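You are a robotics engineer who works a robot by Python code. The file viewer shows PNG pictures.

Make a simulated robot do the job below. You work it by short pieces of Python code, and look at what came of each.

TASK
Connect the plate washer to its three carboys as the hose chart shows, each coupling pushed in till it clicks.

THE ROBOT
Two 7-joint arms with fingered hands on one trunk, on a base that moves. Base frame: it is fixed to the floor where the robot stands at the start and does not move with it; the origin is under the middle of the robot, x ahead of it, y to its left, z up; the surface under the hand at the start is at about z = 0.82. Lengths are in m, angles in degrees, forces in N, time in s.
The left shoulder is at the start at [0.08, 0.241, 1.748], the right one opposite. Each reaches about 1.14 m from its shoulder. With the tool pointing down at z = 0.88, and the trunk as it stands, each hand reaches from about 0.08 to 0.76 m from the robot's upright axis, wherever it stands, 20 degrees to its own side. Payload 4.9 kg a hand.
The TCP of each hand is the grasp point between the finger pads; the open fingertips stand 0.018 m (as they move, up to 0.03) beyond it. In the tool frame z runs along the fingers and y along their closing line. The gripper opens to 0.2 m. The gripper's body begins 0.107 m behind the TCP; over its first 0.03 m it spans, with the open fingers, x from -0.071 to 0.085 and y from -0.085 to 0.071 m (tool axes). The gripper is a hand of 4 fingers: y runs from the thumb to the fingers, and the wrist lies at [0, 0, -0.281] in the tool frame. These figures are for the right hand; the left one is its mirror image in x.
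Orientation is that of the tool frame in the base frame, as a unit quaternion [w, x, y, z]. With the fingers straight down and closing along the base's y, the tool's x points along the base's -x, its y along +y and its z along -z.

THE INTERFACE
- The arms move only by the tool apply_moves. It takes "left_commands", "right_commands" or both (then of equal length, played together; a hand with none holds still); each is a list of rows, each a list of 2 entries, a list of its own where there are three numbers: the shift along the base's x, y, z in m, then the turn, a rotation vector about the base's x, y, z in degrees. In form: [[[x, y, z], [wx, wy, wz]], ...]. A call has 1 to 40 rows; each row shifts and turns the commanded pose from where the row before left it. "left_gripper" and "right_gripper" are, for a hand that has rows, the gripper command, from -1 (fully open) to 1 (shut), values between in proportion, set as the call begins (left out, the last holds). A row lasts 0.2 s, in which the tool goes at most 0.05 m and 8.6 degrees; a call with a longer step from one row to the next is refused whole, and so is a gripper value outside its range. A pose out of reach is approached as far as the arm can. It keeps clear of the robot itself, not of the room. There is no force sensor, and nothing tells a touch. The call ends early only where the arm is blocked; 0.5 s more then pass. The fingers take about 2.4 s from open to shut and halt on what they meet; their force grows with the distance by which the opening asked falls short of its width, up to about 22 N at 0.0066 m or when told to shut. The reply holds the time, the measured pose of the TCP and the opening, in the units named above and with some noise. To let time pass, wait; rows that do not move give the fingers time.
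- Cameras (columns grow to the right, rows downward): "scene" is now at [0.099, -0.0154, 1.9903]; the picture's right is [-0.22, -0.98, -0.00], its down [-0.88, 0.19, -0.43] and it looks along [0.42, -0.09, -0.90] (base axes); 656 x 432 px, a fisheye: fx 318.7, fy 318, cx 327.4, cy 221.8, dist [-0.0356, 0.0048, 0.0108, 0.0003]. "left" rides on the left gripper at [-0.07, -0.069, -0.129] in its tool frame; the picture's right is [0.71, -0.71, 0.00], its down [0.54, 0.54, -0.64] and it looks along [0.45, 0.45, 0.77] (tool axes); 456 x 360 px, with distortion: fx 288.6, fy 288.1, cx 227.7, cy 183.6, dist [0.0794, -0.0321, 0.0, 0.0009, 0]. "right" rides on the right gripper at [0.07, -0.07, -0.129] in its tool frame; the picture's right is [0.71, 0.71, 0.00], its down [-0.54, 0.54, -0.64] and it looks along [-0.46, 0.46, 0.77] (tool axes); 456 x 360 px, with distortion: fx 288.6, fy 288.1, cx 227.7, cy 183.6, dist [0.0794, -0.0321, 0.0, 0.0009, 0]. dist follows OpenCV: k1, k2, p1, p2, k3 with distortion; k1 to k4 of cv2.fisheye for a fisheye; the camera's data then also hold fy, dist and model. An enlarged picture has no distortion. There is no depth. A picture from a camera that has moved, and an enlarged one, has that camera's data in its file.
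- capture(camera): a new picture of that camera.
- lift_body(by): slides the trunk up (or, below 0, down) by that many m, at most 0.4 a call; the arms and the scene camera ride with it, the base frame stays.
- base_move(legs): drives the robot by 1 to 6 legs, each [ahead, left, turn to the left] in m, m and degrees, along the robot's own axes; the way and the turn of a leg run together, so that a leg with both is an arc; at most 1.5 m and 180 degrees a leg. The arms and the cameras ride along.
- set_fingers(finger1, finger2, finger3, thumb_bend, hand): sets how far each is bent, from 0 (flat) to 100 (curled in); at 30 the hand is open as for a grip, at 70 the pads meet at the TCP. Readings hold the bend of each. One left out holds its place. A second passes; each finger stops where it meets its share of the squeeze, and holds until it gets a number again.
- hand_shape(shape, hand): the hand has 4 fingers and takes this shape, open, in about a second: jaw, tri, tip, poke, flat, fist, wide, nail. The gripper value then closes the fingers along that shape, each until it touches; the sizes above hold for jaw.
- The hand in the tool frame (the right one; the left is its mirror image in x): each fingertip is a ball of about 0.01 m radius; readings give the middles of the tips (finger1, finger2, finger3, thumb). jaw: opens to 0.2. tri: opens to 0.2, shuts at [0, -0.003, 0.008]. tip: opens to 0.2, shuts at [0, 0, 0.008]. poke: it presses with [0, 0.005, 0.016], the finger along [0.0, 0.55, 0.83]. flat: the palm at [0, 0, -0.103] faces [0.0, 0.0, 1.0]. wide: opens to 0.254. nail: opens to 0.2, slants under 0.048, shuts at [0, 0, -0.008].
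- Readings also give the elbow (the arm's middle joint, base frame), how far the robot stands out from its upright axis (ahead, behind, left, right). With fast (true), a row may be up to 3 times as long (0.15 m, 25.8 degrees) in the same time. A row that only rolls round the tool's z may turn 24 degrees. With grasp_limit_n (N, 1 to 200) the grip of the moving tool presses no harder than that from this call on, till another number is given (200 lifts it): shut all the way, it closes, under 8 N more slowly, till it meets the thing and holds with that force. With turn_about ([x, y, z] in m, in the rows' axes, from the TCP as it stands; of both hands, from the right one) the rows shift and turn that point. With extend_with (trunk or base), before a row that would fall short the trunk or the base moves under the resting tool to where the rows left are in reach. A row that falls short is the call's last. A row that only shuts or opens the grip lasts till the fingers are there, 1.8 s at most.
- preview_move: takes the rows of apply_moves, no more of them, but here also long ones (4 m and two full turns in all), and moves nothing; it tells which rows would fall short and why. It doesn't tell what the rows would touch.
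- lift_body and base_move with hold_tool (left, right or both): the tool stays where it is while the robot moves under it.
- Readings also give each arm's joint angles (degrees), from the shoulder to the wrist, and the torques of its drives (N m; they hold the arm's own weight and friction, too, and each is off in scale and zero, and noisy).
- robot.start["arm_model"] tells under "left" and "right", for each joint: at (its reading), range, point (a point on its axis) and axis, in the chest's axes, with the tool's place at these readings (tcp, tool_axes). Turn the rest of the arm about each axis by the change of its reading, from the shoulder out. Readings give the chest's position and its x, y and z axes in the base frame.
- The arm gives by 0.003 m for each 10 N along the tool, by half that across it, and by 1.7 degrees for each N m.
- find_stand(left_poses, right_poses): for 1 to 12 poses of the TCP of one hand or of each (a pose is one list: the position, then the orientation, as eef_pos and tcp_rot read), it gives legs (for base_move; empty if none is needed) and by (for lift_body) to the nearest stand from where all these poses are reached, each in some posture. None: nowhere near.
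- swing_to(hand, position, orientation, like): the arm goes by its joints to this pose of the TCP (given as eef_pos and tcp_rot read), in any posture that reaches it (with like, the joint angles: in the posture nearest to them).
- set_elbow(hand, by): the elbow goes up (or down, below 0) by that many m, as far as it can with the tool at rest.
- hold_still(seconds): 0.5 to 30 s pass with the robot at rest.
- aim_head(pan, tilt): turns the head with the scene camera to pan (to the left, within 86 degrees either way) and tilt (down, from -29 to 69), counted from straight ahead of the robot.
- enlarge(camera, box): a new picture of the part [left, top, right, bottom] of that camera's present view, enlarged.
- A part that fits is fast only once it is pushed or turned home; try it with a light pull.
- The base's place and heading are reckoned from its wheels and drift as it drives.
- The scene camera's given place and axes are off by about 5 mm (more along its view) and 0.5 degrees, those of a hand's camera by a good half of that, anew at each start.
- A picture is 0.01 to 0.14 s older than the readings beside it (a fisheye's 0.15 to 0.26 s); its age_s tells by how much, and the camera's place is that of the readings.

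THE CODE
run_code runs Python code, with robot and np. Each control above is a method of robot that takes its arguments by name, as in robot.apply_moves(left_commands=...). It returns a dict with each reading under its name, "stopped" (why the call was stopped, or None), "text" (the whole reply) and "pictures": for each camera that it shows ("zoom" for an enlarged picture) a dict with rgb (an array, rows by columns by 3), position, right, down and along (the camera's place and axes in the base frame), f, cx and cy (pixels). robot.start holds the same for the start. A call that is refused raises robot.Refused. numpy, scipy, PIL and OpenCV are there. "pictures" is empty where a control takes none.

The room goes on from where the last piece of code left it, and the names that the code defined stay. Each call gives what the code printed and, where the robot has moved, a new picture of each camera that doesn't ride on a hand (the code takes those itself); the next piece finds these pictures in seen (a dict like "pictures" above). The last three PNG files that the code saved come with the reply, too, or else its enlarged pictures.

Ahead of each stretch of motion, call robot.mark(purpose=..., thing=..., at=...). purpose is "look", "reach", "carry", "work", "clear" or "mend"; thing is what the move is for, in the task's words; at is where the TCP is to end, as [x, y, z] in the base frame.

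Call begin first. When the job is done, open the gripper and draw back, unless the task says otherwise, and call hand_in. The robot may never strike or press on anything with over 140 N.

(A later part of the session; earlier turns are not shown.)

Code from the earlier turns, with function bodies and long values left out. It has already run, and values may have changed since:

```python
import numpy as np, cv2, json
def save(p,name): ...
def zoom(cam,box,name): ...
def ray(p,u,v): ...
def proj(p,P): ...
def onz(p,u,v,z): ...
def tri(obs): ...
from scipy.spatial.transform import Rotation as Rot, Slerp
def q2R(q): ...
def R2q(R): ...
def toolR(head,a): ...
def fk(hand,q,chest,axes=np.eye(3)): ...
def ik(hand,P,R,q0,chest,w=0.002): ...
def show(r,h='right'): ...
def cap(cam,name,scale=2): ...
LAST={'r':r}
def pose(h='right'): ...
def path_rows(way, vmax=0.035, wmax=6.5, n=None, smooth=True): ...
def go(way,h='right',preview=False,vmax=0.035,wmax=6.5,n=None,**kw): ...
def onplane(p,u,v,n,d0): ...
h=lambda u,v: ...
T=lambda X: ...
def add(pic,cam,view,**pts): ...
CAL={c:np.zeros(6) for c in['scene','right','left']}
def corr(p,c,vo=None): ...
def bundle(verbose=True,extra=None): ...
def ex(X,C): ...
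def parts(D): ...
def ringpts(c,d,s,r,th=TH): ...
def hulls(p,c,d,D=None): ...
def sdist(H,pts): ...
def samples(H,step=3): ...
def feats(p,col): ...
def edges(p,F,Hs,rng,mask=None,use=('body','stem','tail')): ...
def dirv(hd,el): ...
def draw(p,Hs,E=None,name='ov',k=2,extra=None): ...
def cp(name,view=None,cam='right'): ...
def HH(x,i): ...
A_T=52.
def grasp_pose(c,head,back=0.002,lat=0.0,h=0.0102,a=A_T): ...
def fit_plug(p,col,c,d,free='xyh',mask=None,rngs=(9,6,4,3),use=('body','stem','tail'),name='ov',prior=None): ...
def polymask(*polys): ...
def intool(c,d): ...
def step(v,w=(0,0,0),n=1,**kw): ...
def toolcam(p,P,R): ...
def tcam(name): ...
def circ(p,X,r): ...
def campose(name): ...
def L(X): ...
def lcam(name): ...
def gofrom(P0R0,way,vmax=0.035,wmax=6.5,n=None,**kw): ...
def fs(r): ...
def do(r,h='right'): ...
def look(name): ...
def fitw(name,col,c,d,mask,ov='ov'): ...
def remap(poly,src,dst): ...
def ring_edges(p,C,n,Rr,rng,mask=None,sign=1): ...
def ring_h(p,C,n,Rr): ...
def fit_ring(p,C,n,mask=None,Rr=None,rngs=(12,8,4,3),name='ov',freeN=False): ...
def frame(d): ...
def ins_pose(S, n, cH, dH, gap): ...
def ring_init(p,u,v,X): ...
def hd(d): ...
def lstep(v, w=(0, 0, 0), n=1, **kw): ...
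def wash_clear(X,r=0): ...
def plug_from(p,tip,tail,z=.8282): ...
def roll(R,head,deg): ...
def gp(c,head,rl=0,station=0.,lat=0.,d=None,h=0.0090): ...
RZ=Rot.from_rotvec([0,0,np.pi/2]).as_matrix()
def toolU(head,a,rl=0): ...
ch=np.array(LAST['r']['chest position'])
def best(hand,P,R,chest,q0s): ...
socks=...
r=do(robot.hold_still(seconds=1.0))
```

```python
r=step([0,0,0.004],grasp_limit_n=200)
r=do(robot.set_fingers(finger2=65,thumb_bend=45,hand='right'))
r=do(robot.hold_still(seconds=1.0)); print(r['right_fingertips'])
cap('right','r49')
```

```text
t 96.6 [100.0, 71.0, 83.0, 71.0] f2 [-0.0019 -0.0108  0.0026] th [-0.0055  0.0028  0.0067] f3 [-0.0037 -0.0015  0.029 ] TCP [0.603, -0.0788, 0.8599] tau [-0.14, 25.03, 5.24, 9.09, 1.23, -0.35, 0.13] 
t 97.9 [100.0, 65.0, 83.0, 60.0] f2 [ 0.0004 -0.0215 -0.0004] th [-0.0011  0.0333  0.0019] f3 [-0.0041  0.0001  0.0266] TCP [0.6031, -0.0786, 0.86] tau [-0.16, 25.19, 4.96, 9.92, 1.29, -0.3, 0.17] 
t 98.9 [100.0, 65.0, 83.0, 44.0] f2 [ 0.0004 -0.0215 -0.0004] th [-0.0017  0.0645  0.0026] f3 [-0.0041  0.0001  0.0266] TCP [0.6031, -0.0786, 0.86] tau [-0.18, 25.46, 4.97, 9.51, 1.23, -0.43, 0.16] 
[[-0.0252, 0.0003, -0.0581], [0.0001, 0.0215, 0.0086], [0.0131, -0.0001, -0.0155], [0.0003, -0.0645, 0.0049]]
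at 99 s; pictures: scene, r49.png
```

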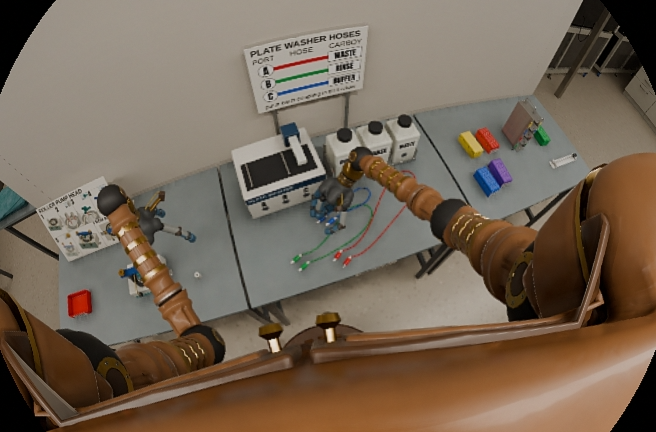

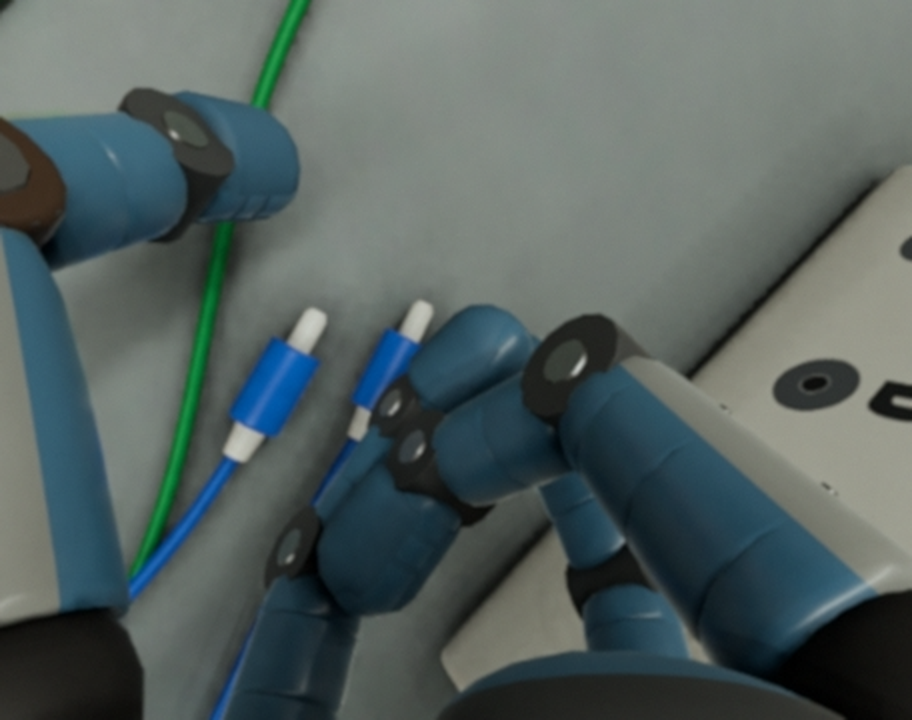

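```python
r=do(robot.hold_still(seconds=0.5))
r=do(robot.set_fingers(thumb_bend=65,hand='right'))
for i in range(4): r=do(robot.hold_still(seconds=0.5))
cap('right','r50')
```

```text
t 99.4 [100.0, 65.0, 83.0, 45.0] f2 [ 0.0004 -0.0215 -0.0004] th [-0.0012  0.0683  0.0004] f3 [-0.0041  0.0001  0.0266] TCP [0.6031, -0.0786, 0.86] tau [0.06, 24.68, 4.88, 9.38, 1.24, -0.38, 0.16] 
t 100.7 [100.0, 65.0, 83.0, 63.0] f2 [ 0.0004 -0.0215 -0.0004] th [ 0.0007  0.0305 -0.0012] f3 [-0.0041  0.0001  0.0266] TCP [0.6031, -0.0786, 0.86] tau [0.39, 25.29, 5.23, 9.2, 1.26, -0.4, 0.15] 
t 101.2 [100.0, 65.0, 83.0, 66.0] f2 [ 0.0004 -0.0215 -0.0004] th [-0.0019  0.0169  0.0034] f3 [-0.0041  0.0001  0.0266] TCP [0.6031, -0.0786, 0.86] tau [-0.07, 24.94, 5.04, 9.89, 1.23, -0.37, 0.17] 
t 101.7 [100.0, 65.0, 83.0, 66.0] f2 [ 0.0004 -0.0215 -0.0004] th [-0.0019  0.0169  0.0034] f3 [-0.0041  0.0001  0.0266] TCP [0.6031, -0.0786, 0.86] tau [0.22, 24.8, 4.91, 9.76, 1.17, -0.35, 0.14] 
t 102.2 [100.0, 65.0, 83.0, 66.0] f2 [ 0.0004 -0.0215 -0.0004] th [-0.0019  0.0169  0.0034] f3 [-0.0041  0.0001  0.0266] TCP [0.6031, -0.0786, 0.86] tau [0.0, 25.65, 5.02, 9.69, 1.2, -0.3, 0.16] 
t 102.7 [100.0, 65.0, 83.0, 66.0] f2 [ 0.0004 -0.0215 -0.0004] th [-0.0019  0.0169  0.0034] f3 [-0.0041  0.0001  0.0266] TCP [0.6031, -0.0786, 0.86] tau [-0.2, 24.98, 5.04, 9.47, 1.23, -0.37, 0.17]
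at 103 s; pictures: scene, r50.png
```

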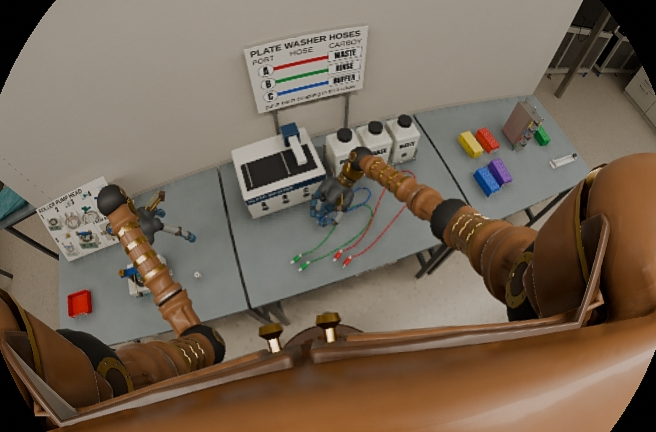

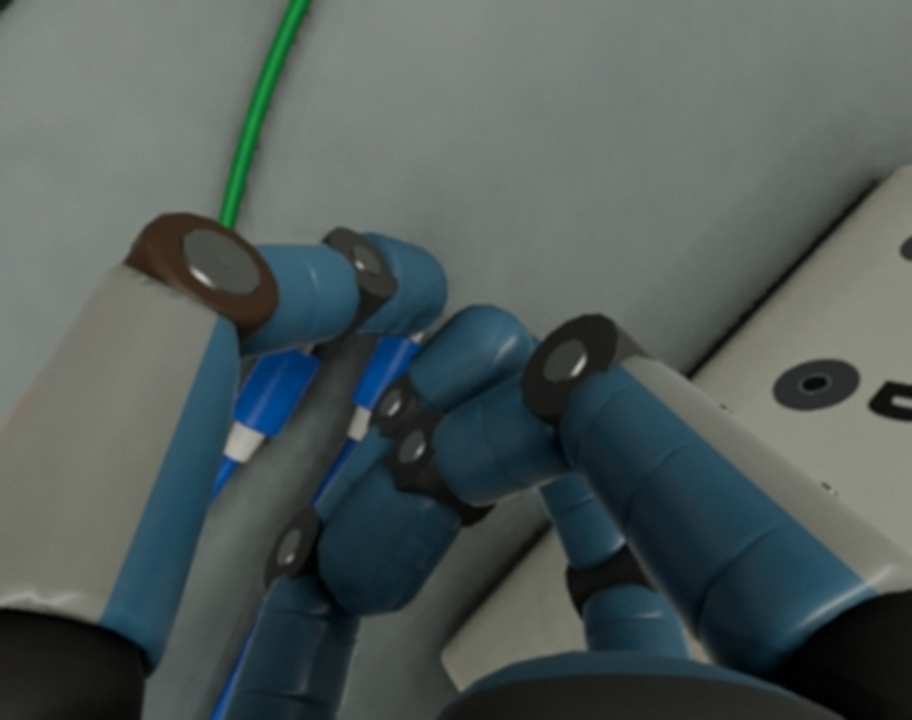

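```python
r=do(robot.set_fingers(finger2=64,hand='right'))
p=cp('r49'); c,d=plug_from(p,h(424,304),h(355,438)); print(c,hd(d),campose('r49')[0],campose('r50')[0])
P,R=campose('r49')
P1,R1=gp(c,115,-4.5,0.003,0.0025,dirv(np.radians(122),0),h=0.0092)
P0,_=gp(c,115,-4.5,0.014,0.0025,dirv(np.radians(122),0),h=0.016)
robot.mark(purpose='reach',thing='coupling of the blue hose',at=P1.tolist())
r=gofrom((P,R),[(P0,R1),(P1,R1)],vmax=0.006,wmax=3,grasp_limit_n=5)
zoom('right',[130,70,300,240],'r51z'); zoom('scene',[300,195,350,245],'s51'); print(campose('r51z')[0],P1)
```

```text
t 103.6 [100.0, 64.0, 83.0, 66.0] f2 [ 0.0001 -0.0251  0.0002] th [-0.0019  0.0169  0.0034] f3 [-0.0041  0.0001  0.0266] TCP [0.6031, -0.0786, 0.86] tau [0.25, 24.86, 4.91, 9.64, 1.18, -0.37, 0.13] 
[ 0.6119 -0.097   0.8282] 121.10444310520113 [ 0.6027 -0.0812  0.8592] [ 0.6027 -0.0812  0.8592]
t 105.7 [100.0, 64.0, 83.0, 69.0] f2 [ 0.0001 -0.0251  0.0002] th [-0.0035  0.0198  0.0049] f3 [-0.0041  0.0001  0.0266] TCP [0.61, -0.0988, 0.8367] tau [0.57, 24.94, 3.8, 8.63, 0.79, -0.13, 0.15] 
[ 0.6104 -0.1001  0.8354] [ 0.6098 -0.1004  0.8367]
at 106 s; pictures: scene, r51z.png, s51.png
```

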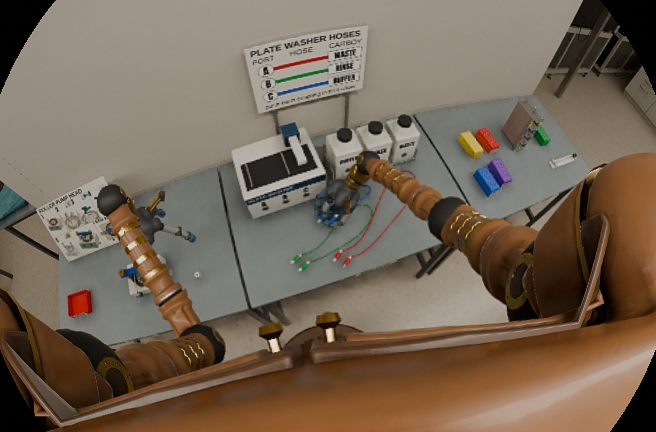

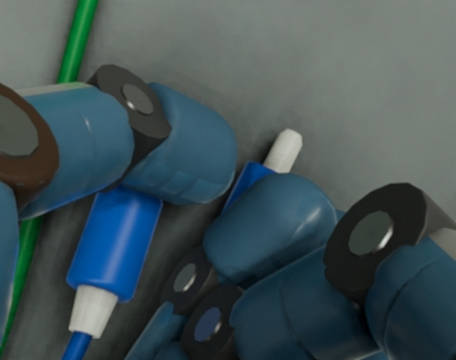

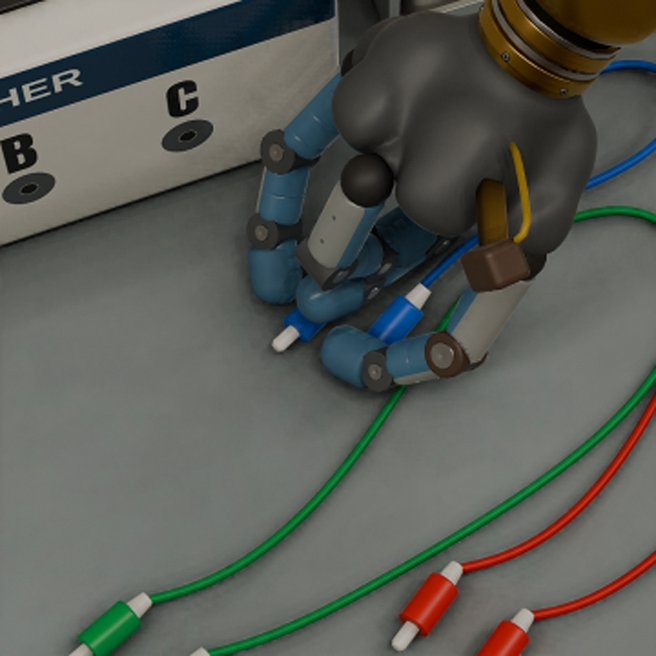

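```python
r=lstep([0,0,-0.001],[-1.0,0,0])
r=do(robot.set_fingers(finger2=78,hand='right'))
for i in range(2): r=do(robot.hold_still(seconds=0.5))
zoom('right',[170,90,300,220],'r52z')
```

```text
t 107.8 [100.0, 64.0, 83.0, 65.0] f2 [ 0.0001 -0.0251  0.0002] th [-0.0071  0.0134  0.0103] f3 [-0.0041  0.0001  0.0266] TCP [0.6085, -0.0992, 0.8361] tau [-0.46, 25.97, 4.88, 8.46, 1.15, -0.48, 0.09] 
t 109.1 [100.0, 67.0, 83.0, 68.0] f2 [-0.001  -0.0202  0.0015] th [-0.0083  0.0122  0.01  ] f3 [-0.0041  0.0001  0.0266] TCP [0.6085, -0.0993, 0.8361] tau [-0.03, 25.53, 4.61, 9.07, 1.06, -0.43, 0.18] 
t 109.7 [100.0, 67.0, 83.0, 65.0] f2 [-0.001  -0.0202  0.0015] th [-0.0069  0.0151  0.0086] f3 [-0.0041  0.0001  0.0266] TCP [0.6086, -0.0993, 0.836] tau [-0.34, 25.64, 4.89, 8.76, 1.07, -0.36, 0.11] 
t 110.3 [100.0, 67.0, 83.0, 65.0] f2 [-0.001  -0.0202  0.0015] th [-0.009   0.0121  0.0114] f3 [-0.0041  0.0001  0.0266] TCP [0.6085, -0.0993, 0.8359] tau [0.11, 25.11, 4.68, 8.8, 1.23, -0.32, 0.08]
at 110 s; pictures: scene, r52z.png
```

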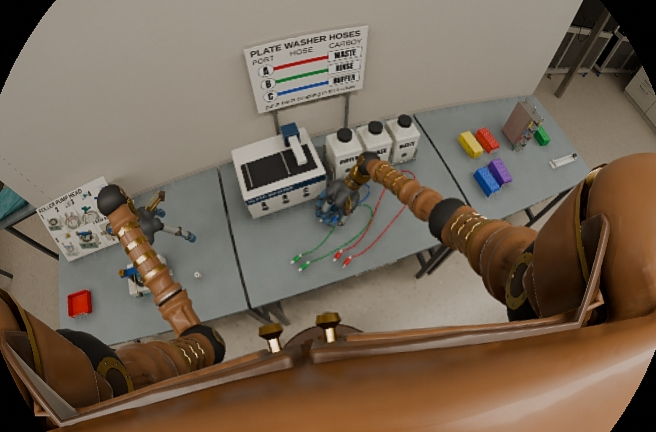

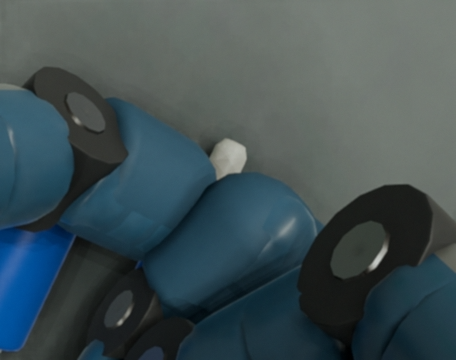

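```python
import itertools
picks=dict(b=([.612,-.10,.837],120),g=([.445,.005,.837],123),r=([.43,-.145,.837],133))
def elbow_scan(P,R,chest,q0):
    q,e=ik('right',np.array(P),R,np.array(q0,float),chest,w=0.001); return q,e
ch0=np.array(LAST['r']['chest position'])
for by,dz in [(0.2,-0.05),(0.25,-0.05),(0.25,-0.12),(0.3,-0.12),(0.3,-0.2)]:
    c_=ch0+[0.0,by,dz]; print('base y',by,'dz',dz)
    for n,(p,hh) in socks.items():
        rl={'A':20,'B':10}.get(n,0)
        q,e=elbow_scan(p,toolU(hh,52,rl),c_,[10,10,0,70,10,-47,150]); print('  ',n,rl,q.round(0),round(e,2))
    for n,(p,hh) in picks.items():
        q,e=elbow_scan(p,toolU(hh,52),c_,[40,30,-40,55,50,-85,50]); print('  ',n,q.round(0),round(e,2))
```

```text
base y 0.2 dz -0.05
   WAS 0 [ 39.  47.  13.  17.  31. -45. 104.] 0.0
   RIN 0 [ 29.  23.   8.  58.  27. -56. 126.] 0.0
   BUF 0 [ 19.  12.   6.  74.  22. -55. 140.] 0.0
   C 0 [  8.  -3.  -2.  92.  11. -53. 161.] 0.0
   B 10 [  6.  -4.  -6.  93.  17. -53. 168.] 0.0
   A 20 [ 35.  -6. -36.  92.  23. -52. 170.] 0.0
   b [ 33.  37. -40.  34.  54. -92.  45.] 0.0
   g [  47.    4.  -38.   79.   30. -108.   50.] 0.0
   r [  64.   14.  -49.   70.   30. -113.   32.] 0.0
base y 0.25 dz -0.05
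   WAS 0 [ 41.  51.  24.  11.  23. -43. 100.] 2.29
   RIN 0 [ 33.  28.   8.  50.  29. -55. 120.] 0.0
   BUF 0 [ 23.  15.   7.  70.  25. -56. 134.] 0.0
   C 0 [ 11.  -2.   1.  91.  16. -54. 154.] 0.0
   B 10 [  9.  -4.  -2.  92.  22. -55. 160.] 0.0
   A 20 [  7.  -5.  -5.  92.  28. -54. 166.] 0.0
   b [ 31.  43. -39.  21.  54. -90.  37.] 0.0
   g [  51.    6.  -37.   77.   30. -110.   45.] 0.0
   r [  65.   18.  -48.   66.   31. -112.   28.] 0.0
base y 0.25 dz -0.12
   WAS 0 [ 41.  46.  10.  29.  29. -56. 111.] 0.0
   RIN 0 [ 32.  26.   9.  64.  26. -65. 126.] 0.0
   BUF 0 [ 22.  14.   7.  81.  22. -65. 139.] 0.0
   C 0 [ 11.  -2.   1. 101.  14. -63. 157.] 0.0
   B 10 [  9.  -4.  -2. 102.  20. -64. 164.] 0.0
   A 20 [ 20.  -6. -17. 102.  25. -63. 170.] 0.0
   b [  42.   36.  -42.   48.   52. -103.   49.] 0.0
   g [  87.   13.  -82.   89.   45. -113.   59.] 0.0
   r [  84.   28.  -81.   78.   53. -113.   44.] 0.0
base y 0.3 dz -0.12
   WAS 0 [ 44.  56.  21.  11.  22. -49. 102.] 1.71
   RIN 0 [ 36.  31.   9.  56.  27. -64. 121.] 0.0
   BUF 0 [ 26.  18.   8.  76.  24. -66. 133.] 0.0
   C 0 [ 14.  -1.   4.  99.  18. -65. 150.] 0.0
   B 10 [ 12.  -3.   2. 101.  23. -67. 158.] 0.0
   A 20 [ 10.  -5.  -1. 102.  29. -66. 165.] 0.0
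   b [  42.   40.  -41.   41.   52. -102.   43.] 0.0
   g [  86.   17.  -80.   86.   47. -113.   56.] 0.0
   r [  82.   31.  -77.   73.   53. -113.   39.] 0.0
base y 0.3 dz -0.2
   WAS 0 [ 44.  50.  10.  33.  27. -64. 113.] 0.0
   RIN 0 [ 35.  30.   9.  68.  25. -74. 127.] 0.0
   BUF 0 [ 26.  19.   8.  86.  22. -76. 138.] 0.0
   C 0 [ 14.   1.   4. 109.  17. -76. 153.] 0.0
   B 10 [ 12.  -1.   2. 111.  22. -77. 162.] 0.0
   A 20 [ 19.  -4. -11. 111.  27. -76. 170.] 0.0
   b [  48.   37.  -42.   58.   53. -113.   52.] 0.0
   g [  90.   27.  -90.   97.   63. -113.   69.] 0.0
   r [  87.   41.  -89.   84.   69. -113.   50.] 0.0
at 110 s; pictures: none, as the robot has not moved
```

```python
s0=corr(robot.start['pictures']['scene'],CAL['scene'])
print('sign foot',onz(s0,82,268,.82),onz(s0,140,246,.82),'pump',onz(s0,140,303,.82),onz(s0,178,290,.82),'red tray',onz(s0,92,308,.83))
robot.mark(purpose='mend',thing='coupling of the blue hose',at=[0.585,-0.10,0.93])
r=do(robot.set_fingers(finger2=63,hand='right'))
P,R=pose()
way=[(P+[-0.004,0.002,0.035],R),(np.array([0.575,-0.105,0.93]),toolR(112,52)@Rot.from_rotvec([0,0,np.radians(45)]).as_matrix()),(np.array([0.575,-0.105,0.945]),toolU(112,52))]
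print(go(way,preview=True,vmax=0.02,wmax=8))
```

```text
sign foot [0.6545 1.1161 0.82  ] [0.7071 0.7376 0.82  ] pump [0.4399 0.7374 0.82  ] [0.4728 0.5409 0.82  ] red tray [0.4409 1.023  0.83  ]
t 111.8 [100.0, 63.0, 83.0, 65.0] f2 [ 0.0003 -0.027   0.0001] th [-0.0071  0.0154  0.0087] f3 [-0.0041  0.0001  0.0266] TCP [0.6086, -0.0993, 0.8362] tau [0.15, 25.4, 4.26, 8.49, 0.98, -0.31, 0.15] 
every row is in reach
right fingertips at the last pose, as now bent (base frame): [[0.566, -0.147, 0.991], [0.582, -0.12, 0.922], [0.591, -0.109, 0.958], [0.571, -0.094, 0.957]]
at 112 s; pictures: scene
```

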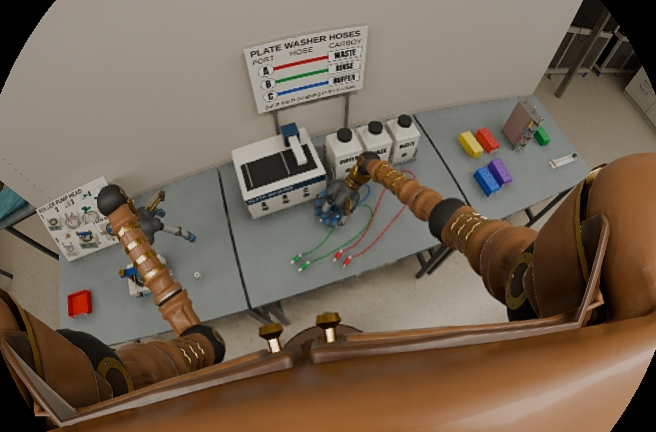

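```python
r=go(way,vmax=0.02,wmax=8,grasp_limit_n=200)
r=do(robot.set_fingers(finger2=55,finger3=58,thumb_bend=52,hand='right'))
r=do(robot.set_fingers(finger1=58,hand='right'))
r=do(robot.base_move(legs=[[0,0.2,0]],hold_tool='right')); show(r); print(r['robot x, y, heading'],r['left_eef_pos'])
cap('right','r53')
```

```text
t 116.2 stopped None pos [0.5759, -0.1042, 0.9456] rot [-0.317, 0.929, 0.183, -0.059] bend [100.0, 63.0, 83.0, 66.0] open 0.045
 tips [[-0.0252, 0.0003, -0.0581], [0.0003, 0.027, 0.0081], [0.0131, -0.0001, -0.0155], [0.0003, -0.0114, -0.0046]]
 q [48.4, 24.1, -68.6, 75.1, 59.8, -89.0, 81.8] tau [-0.34, 18.84, 4.51, 11.52, 1.32, -0.17, 0.11] chest [0.0067, -0.0, 1.6471]
t 117.5 [100.0, 55.0, 71.0, 52.0] f2 [ 0.0005 -0.0461 -0.0003] th [-0.0033  0.0486  0.0043] f3 [-0.0153 -0.0004 -0.002 ] TCP [0.5759, -0.1043, 0.9455] tau [-0.1, 19.22, 4.38, 11.78, 1.33, -0.07, 0.16] 
t 118.8 [84.0, 55.0, 57.0, 52.0] f2 [ 0.0004 -0.0478 -0.0007] th [-0.0003  0.0549  0.0001] f3 [-0.0328  0.0003 -0.0258] TCP [0.5759, -0.1043, 0.9455] tau [0.06, 19.35, 4.36, 12.1, 1.36, -0.09, 0.1] 
t 123.5 [57.0, 55.0, 57.0, 52.0] f2 [ 0.0004 -0.0478 -0.0007] th [-0.0003  0.0549  0.0001] f3 [-0.0328  0.0003 -0.0258] TCP [0.5738, -0.1083, 0.9457] tau [0.18, 23.77, 5.29, 10.54, 1.23, -0.48, 0.07] 
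t 123.5 stopped None pos [0.5738, -0.1083, 0.9457] rot [-0.317, 0.929, 0.183, -0.059] bend [57.0, 55.0, 57.0, 52.0] open 0.0538
 tips [[0.0418, 0.0002, 0.0086], [-0.0001, 0.0478, 0.0088], [-0.0417, -0.0003, 0.0081], [-0.0002, -0.0549, 0.0077]]
 q [60.3, 31.0, -67.3, 66.3, 63.2, -96.0, 65.3] tau [0.18, 23.77, 5.29, 10.54, 1.23, -0.48, 0.07] chest [0.0051, 0.1955, 1.6482]
[-0.0015, 0.1945, -0.1] [0.5205, 0.6363, 1.062]
at 124 s; pictures: scene, r53.png
```

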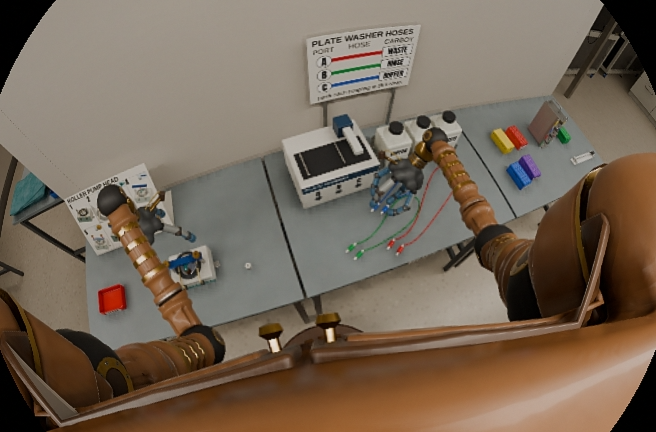

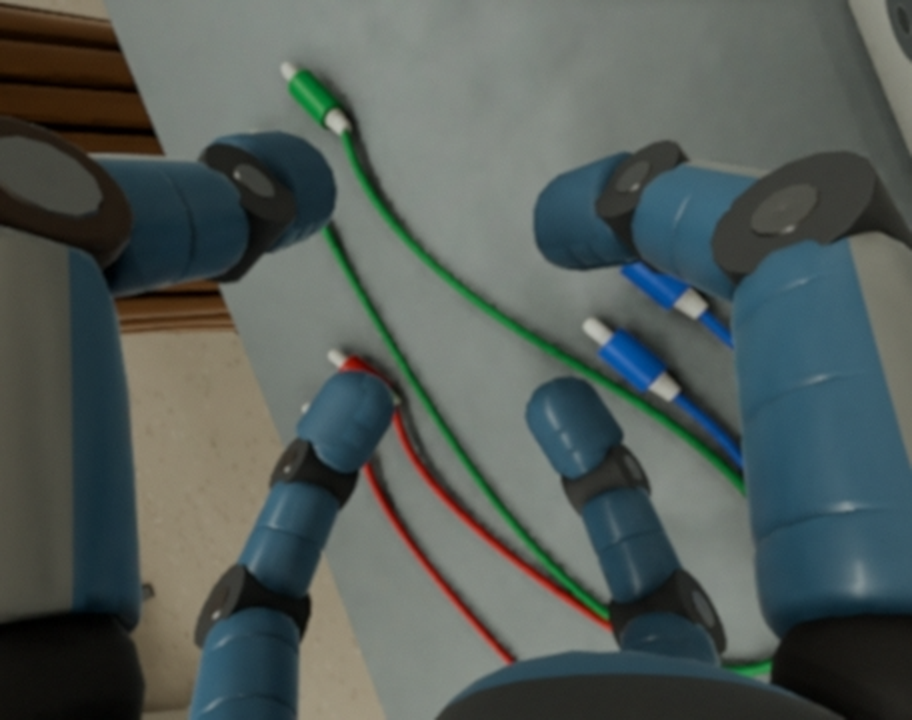

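```python
RL=toolU(0,A_T)
def fs(r): print('t',r['clock'],r['right_bend'],'f1',L(r['right_fingertips'][0]),'f3',L(r['right_fingertips'][2]),'f2',L(r['right_fingertips'][1]),'th',L(r['right_fingertips'][3]),'TCP',r['right_eef_pos'],'tau',r['right_joint torques'],r['stopped'] or '')
r=do(robot.set_fingers(finger2=60,thumb_bend=100,hand='right'))
r=do(robot.lift_body(by=-0.05,hold_tool='right'))
r=do(robot.hold_still(seconds=0.5)); print(r['right_fingertips'])
cap('right','r54'); zoom('scene',[360,150,440,230],'s54')
```

```text
t 124.8 [57.0, 60.0, 57.0, 66.0] f1 [ 0.0002 -0.0418 -0.0006] f3 [0.0003 0.0417 0.0001] f2 [-0.0275  0.0004 -0.0208] th [-0.0043  0.0001  0.0143] TCP [0.5738, -0.1081, 0.9457] tau [-0.07, 23.77, 5.62, 10.99, 1.25, -0.43, 0.09] 
t 126.3 [57.0, 60.0, 57.0, 99.0] f1 [ 0.0002 -0.0418 -0.0006] f3 [0.0003 0.0417 0.0001] f2 [-0.0275  0.0004 -0.0208] th [-0.062   0.0003  0.0235] TCP [0.574, -0.108, 0.946] tau [-0.19, 23.76, 5.82, 11.04, 1.34, -0.3, 0.07] 
t 126.8 [57.0, 60.0, 57.0, 99.0] f1 [ 0.0002 -0.0418 -0.0006] f3 [0.0003 0.0417 0.0001] f2 [-0.0275  0.0004 -0.0208] th [-0.0614 -0.0003  0.0231] TCP [0.574, -0.108, 0.9458] tau [0.13, 23.37, 5.56, 11.2, 1.2, -0.33, 0.11] 
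[[0.0418, 0.0002, 0.0086], [-0.0004, 0.0345, 0.0075], [-0.0417, -0.0003, 0.0081], [0.0003, 0.0342, -0.048]]
at 127 s; pictures: scene, r54.png, s54.png
```

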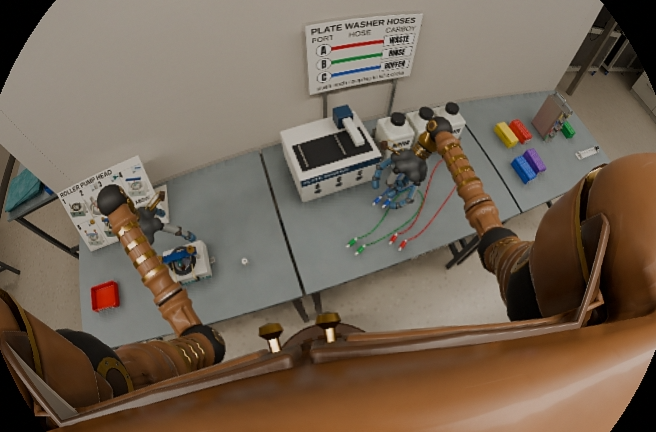

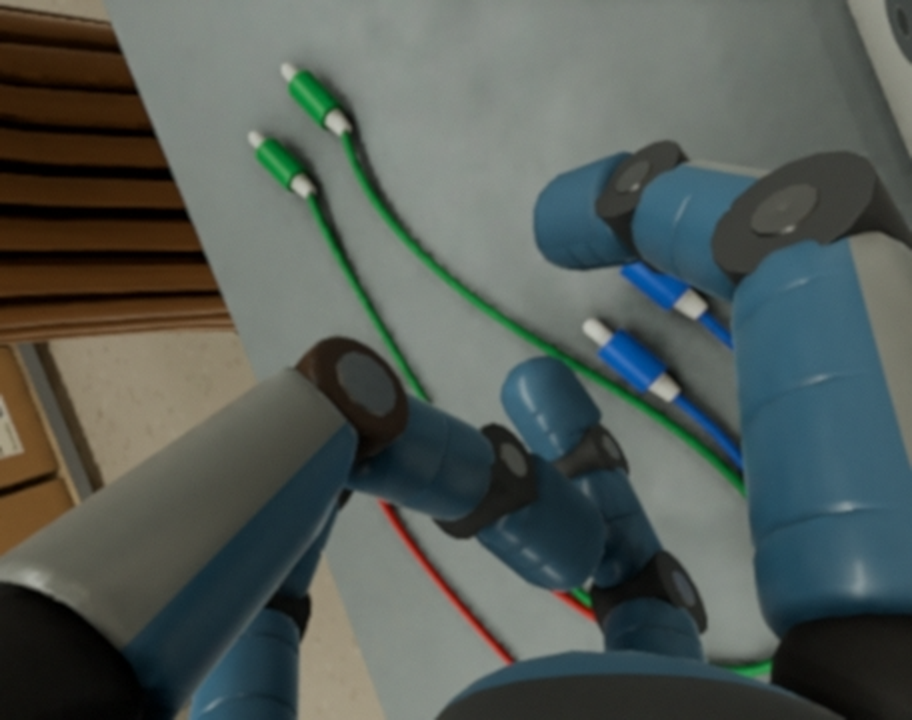

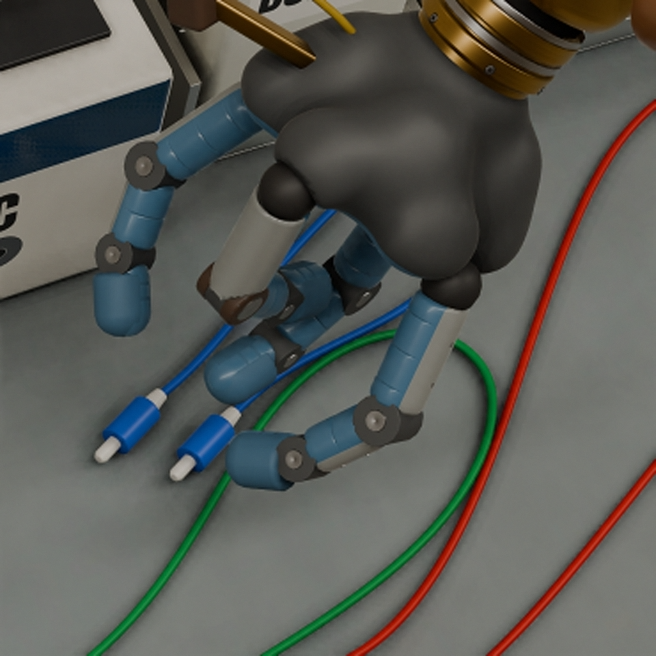

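```python
r=do(robot.set_fingers(finger2=83,hand='right'))
r=do(robot.hold_still(seconds=1.0)); print(r['right_fingertips'])
cap('right','r55'); zoom('scene',[360,160,420,220],'s55')
```

```text
t 128.0 [57.0, 74.0, 57.0, 99.0] f1 [ 0.0002 -0.0418 -0.0006] f3 [0.0003 0.0417 0.0001] f2 [-0.0132  0.0003  0.0029] th [-0.0622 -0.0007  0.024 ] TCP [0.574, -0.108, 0.9457] tau [-0.06, 23.01, 5.8, 10.82, 1.26, -0.26, 0.08] 
t 129.0 [57.0, 76.0, 57.0, 100.0] f1 [ 0.0002 -0.0418 -0.0006] f3 [0.0003 0.0417 0.0001] f2 [-0.0116  0.0002  0.0096] th [-0.0614 -0.      0.0251] TCP [0.574, -0.108, 0.9457] tau [0.13, 23.16, 5.72, 10.96, 1.23, -0.25, 0.11] 
[[0.0418, 0.0002, 0.0086], [-0.0002, 0.0032, -0.0067], [-0.0417, -0.0003, 0.0081], [0.0, 0.0329, -0.0496]]
at 129 s; pictures: scene, r55.png, s55.png
```

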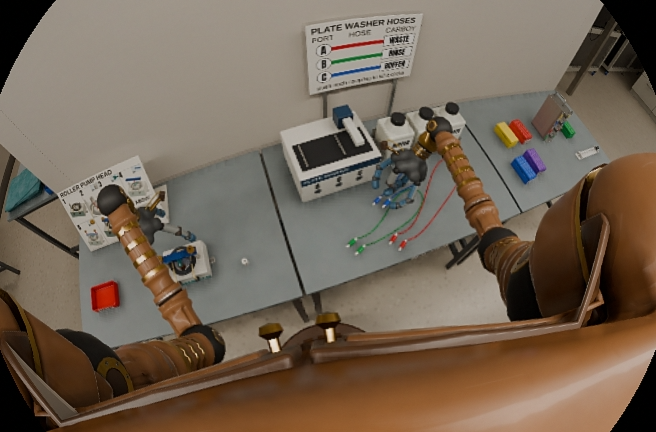

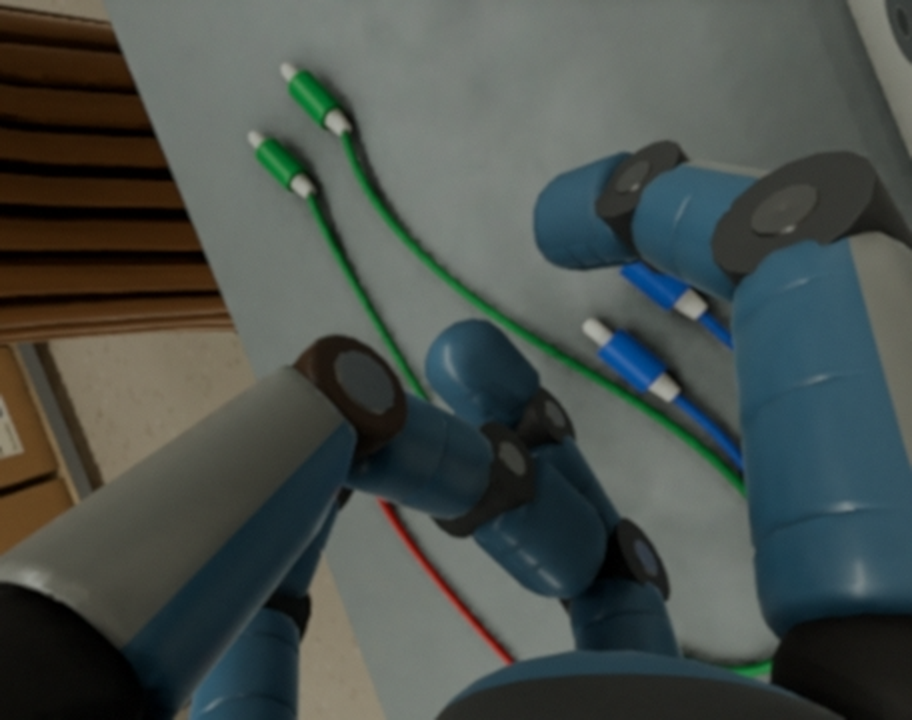

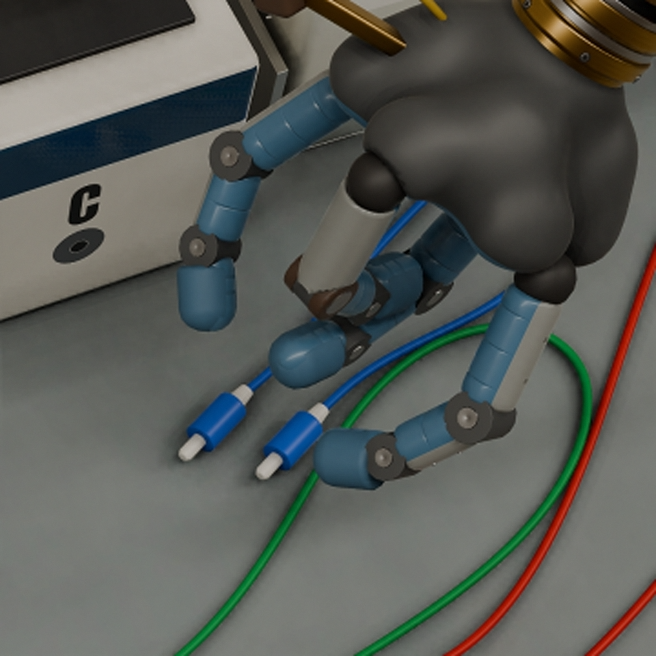

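```python
r=do(robot.hand_shape(shape='poke',hand='right')); print(r['right_fingertips'])
r=do(robot.hold_still(seconds=1.0)); print(r['right_fingertips'])
cap('right','r56'); zoom('scene',[355,150,430,225],'s56')
```

```text
t 130.6 [76.0, 75.0, 76.0, 81.0] f1 [-0.028  -0.0318  0.0362] f3 [-0.0282  0.0325  0.0353] f2 [-0.0526 -0.0001  0.0137] th [-0.0007  0.0011 -0.0002] TCP [0.574, -0.108, 0.9457] tau [-0.04, 22.79, 5.83, 11.26, 1.28, -0.34, 0.12] 
[[0.0318, -0.0002, -0.0378], [0.0001, 0.033, -0.0352], [-0.0325, 0.0005, -0.0372], [-0.0011, 0.0007, 0.0077]]
t 131.6 [75.0, 75.0, 75.0, 81.0] f1 [-0.0282 -0.0341  0.0364] f3 [-0.0294  0.0341  0.0367] f2 [-0.0553  0.0003  0.0168] th [-0.0001  0.      0.0001] TCP [0.574, -0.108, 0.9456] tau [-0.06, 23.05, 6.19, 11.24, 1.26, -0.3, 0.12] 
[[0.0341, -0.0002, -0.038], [-0.0003, 0.0332, -0.0393], [-0.0341, 0.0006, -0.039], [0.0, 0.0, 0.0079]]
at 132 s; pictures: scene, r56.png, s56.png
```

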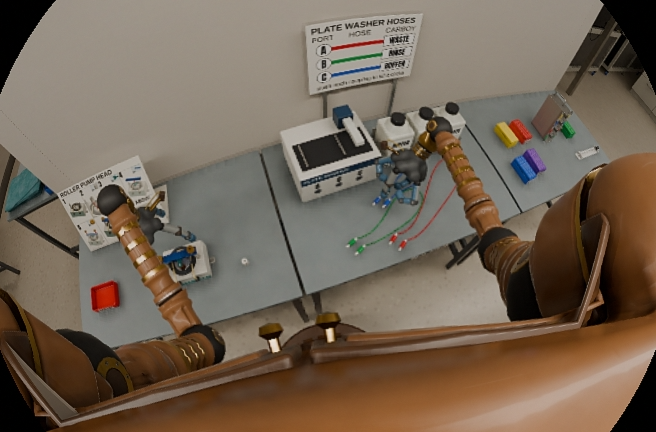

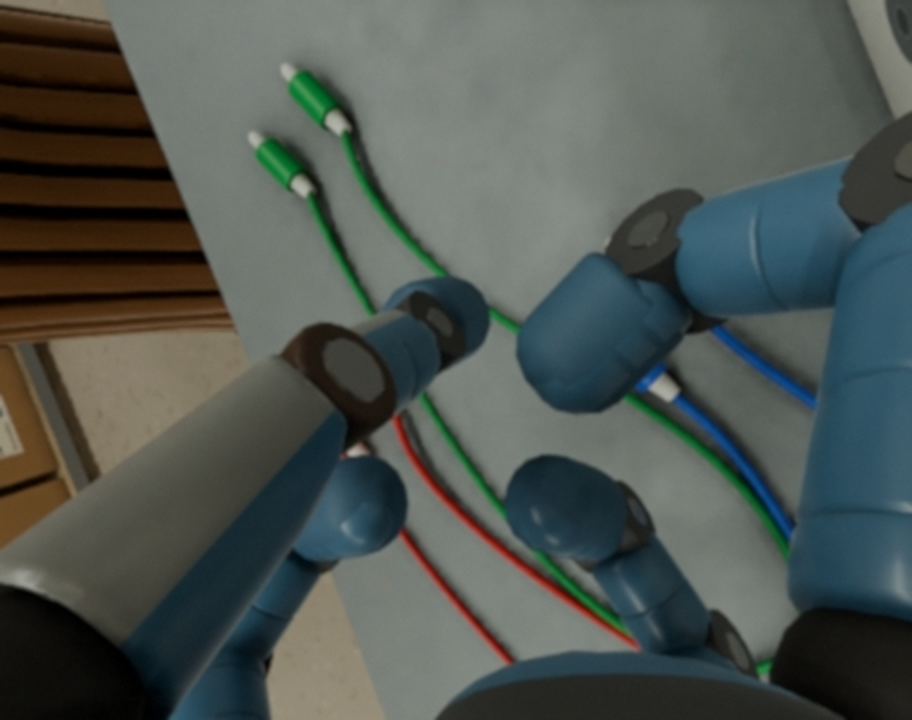

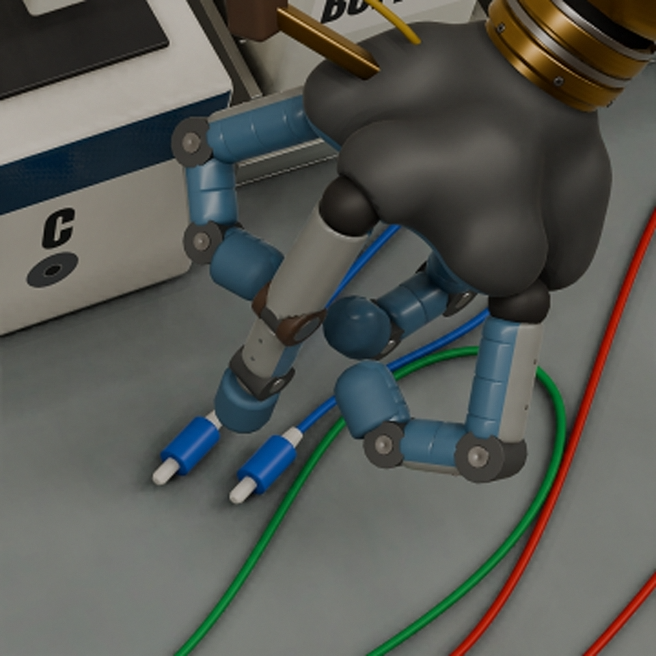

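```python
r=do(robot.set_fingers(finger1=62,finger3=62,thumb_bend=55,hand='right'))
r=do(robot.set_fingers(finger2=100,hand='right'))
r=do(robot.hold_still(seconds=0.5))
r=do(robot.set_fingers(thumb_bend=90,hand='right'))
r=do(robot.hold_still(seconds=1.5)); r=do(robot.hold_still(seconds=0.5)); print(r['right_fingertips'])
cap('right','r57'); zoom('scene',[360,160,420,220],'s57')
```

```text
t 132.8 [79.0, 75.0, 79.0, 70.0] f1 [-0.0252 -0.0184  0.0312] f3 [-0.0247  0.019   0.0313] f2 [-0.0553  0.0003  0.0168] th [0.0319 0.     0.0128] TCP [0.574, -0.108, 0.9456] tau [-0.33, 23.24, 5.64, 11.53, 1.17, -0.31, 0.09] 
t 134.1 [80.0, 80.0, 80.0, 35.0] f1 [-0.0198 -0.0094  0.0263] f3 [-0.0194  0.0099  0.0257] f2 [-0.0396 -0.0001  0.0216] th [0.0534 0.0002 0.0321] TCP [0.574, -0.108, 0.9456] tau [-0.16, 23.13, 5.86, 10.77, 1.31, -0.37, 0.14] 
t 134.6 [77.0, 81.0, 78.0, 55.0] f1 [-0.0152 -0.011   0.0193] f3 [-0.0171  0.0097  0.0212] f2 [-0.0332  0.0007  0.0236] th [ 0.0462 -0.0002  0.0307] TCP [0.574, -0.108, 0.9456] tau [0.37, 22.76, 5.84, 11.35, 1.24, -0.34, 0.13] 
t 135.9 [70.0, 88.0, 71.0, 68.0] f1 [-0.0064 -0.0195  0.0077] f3 [-0.0067  0.0179  0.0072] f2 [-0.02    0.      0.0398] th [-0.0064  0.0002  0.0103] TCP [0.574, -0.108, 0.9456] tau [0.39, 22.97, 5.99, 11.22, 1.17, -0.35, 0.15] 
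t 137.4 [62.0, 89.0, 62.0, 74.0] f1 [ 0.0003 -0.0304 -0.0002] f3 [ 0.0007  0.03   -0.0002] f2 [-0.023   0.      0.0404] th [-0.0129  0.0004  0.0074] TCP [0.574, -0.108, 0.9456] tau [-0.13, 23.0, 6.0, 11.16, 1.24, -0.37, 0.07] 
t 137.9 [62.0, 89.0, 62.0, 74.0] f1 [ 0.0003 -0.0304 -0.0002] f3 [ 0.0007  0.03   -0.0002] f2 [-0.023   0.      0.0404] th [-0.0129  0.0004  0.0074] TCP [0.574, -0.108, 0.9456] tau [-0.5, 23.3, 5.61, 11.27, 1.24, -0.39, 0.13] 
[[0.0304, -0.0001, 0.0083], [0.0, -0.0067, -0.038], [-0.03, -0.0004, 0.0086], [-0.0004, 0.0056, -0.0058]]
at 138 s; pictures: scene, r57.png, s57.png
```

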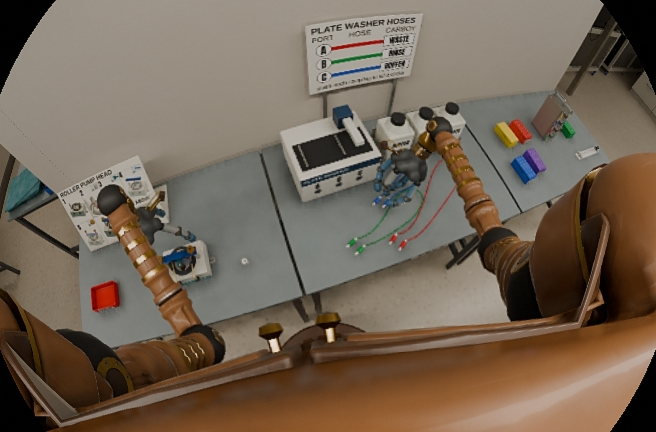

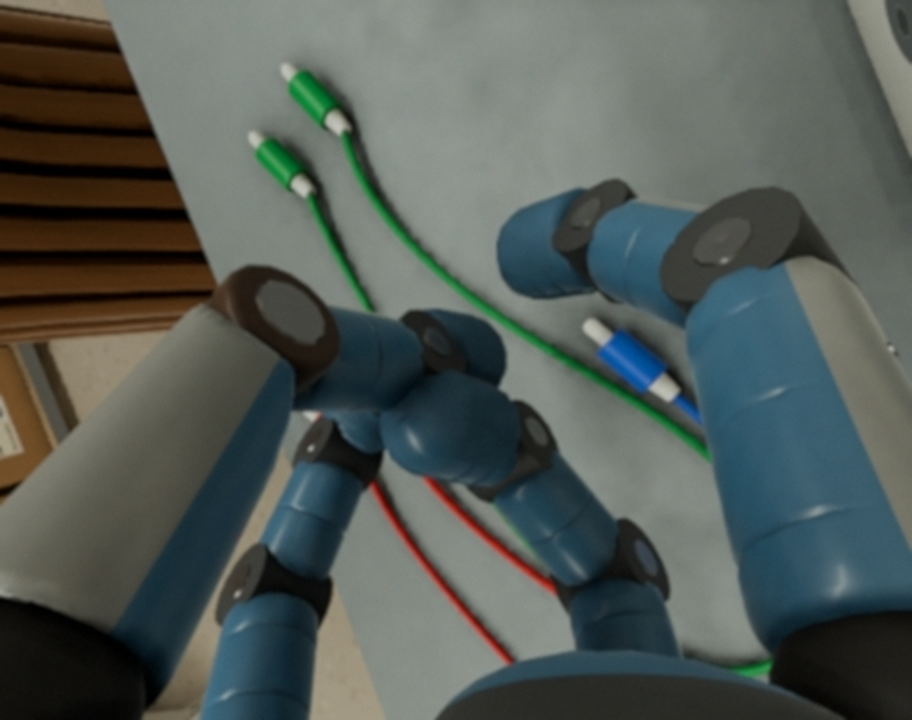

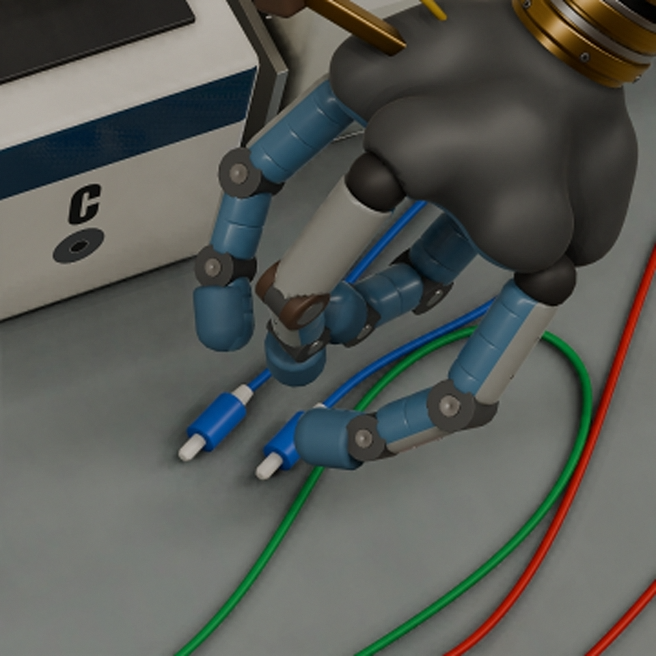

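```python
r=do(robot.set_fingers(thumb_bend=56,hand='right'))
r=do(robot.set_fingers(finger2=100,hand='right'))
if r['right_bend'][1]<98: r=do(robot.hold_still(seconds=0.7))
r=do(robot.set_fingers(finger1=64.5,finger3=64.5,thumb_bend=95,hand='right'))
r=do(robot.hold_still(seconds=1.5)); r=do(robot.hold_still(seconds=0.5)); print(r['right_fingertips'])
cap('right','r58'); zoom('scene',[360,160,420,220],'s58')
```

```text
t 139.1 [62.0, 97.0, 62.0, 60.0] f1 [ 0.0003 -0.0304 -0.0002] f3 [ 0.0007  0.03   -0.0002] f2 [-0.019  -0.0003  0.0617] th [0.0234 0.     0.022 ] TCP [0.574, -0.108, 0.9456] tau [0.29, 23.07, 5.46, 11.03, 1.25, -0.35, 0.07] 
t 140.0 [62.0, 100.0, 62.0, 57.0] f1 [ 0.0003 -0.0304 -0.0002] f3 [ 0.0007  0.03   -0.0002] f2 [-0.0197 -0.0002  0.0681] th [0.0345 0.     0.0276] TCP [0.574, -0.108, 0.9456] tau [-0.04, 22.95, 5.54, 11.2, 1.24, -0.37, 0.12] 
t 141.3 [64.0, 100.0, 64.0, 68.0] f1 [-0.0001 -0.0252  0.    ] f3 [0.0006 0.0254 0.001 ] f2 [-0.0197 -0.0002  0.0681] th [-0.0126  0.0004  0.0124] TCP [0.574, -0.108, 0.9456] tau [-0.05, 23.01, 5.27, 11.21, 1.32, -0.35, 0.09] 
t 142.8 [64.0, 100.0, 64.0, 85.0] f1 [-0.0001 -0.0252  0.    ] f3 [0.0006 0.0254 0.001 ] f2 [-0.0233  0.0003  0.0683] th [-0.0332 -0.0007  0.0111] TCP [0.574, -0.108, 0.9456] tau [-0.07, 23.35, 5.81, 11.34, 1.24, -0.42, 0.11] 
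t 143.3 [64.0, 100.0, 64.0, 85.0] f1 [-0.0001 -0.0252  0.    ] f3 [0.0006 0.0254 0.001 ] f2 [-0.0241  0.0005  0.068 ] th [-0.0349  0.0001  0.0123] TCP [0.574, -0.108, 0.9456] tau [0.12, 23.06, 5.72, 11.27, 1.24, -0.28, 0.05] 
[[0.0252, 0.0001, 0.0079], [-0.0005, -0.0229, -0.0604], [-0.0254, -0.0011, 0.0076], [-0.0001, 0.0199, -0.0232]]
at 143 s; pictures: scene, r58.png, s58.png
```

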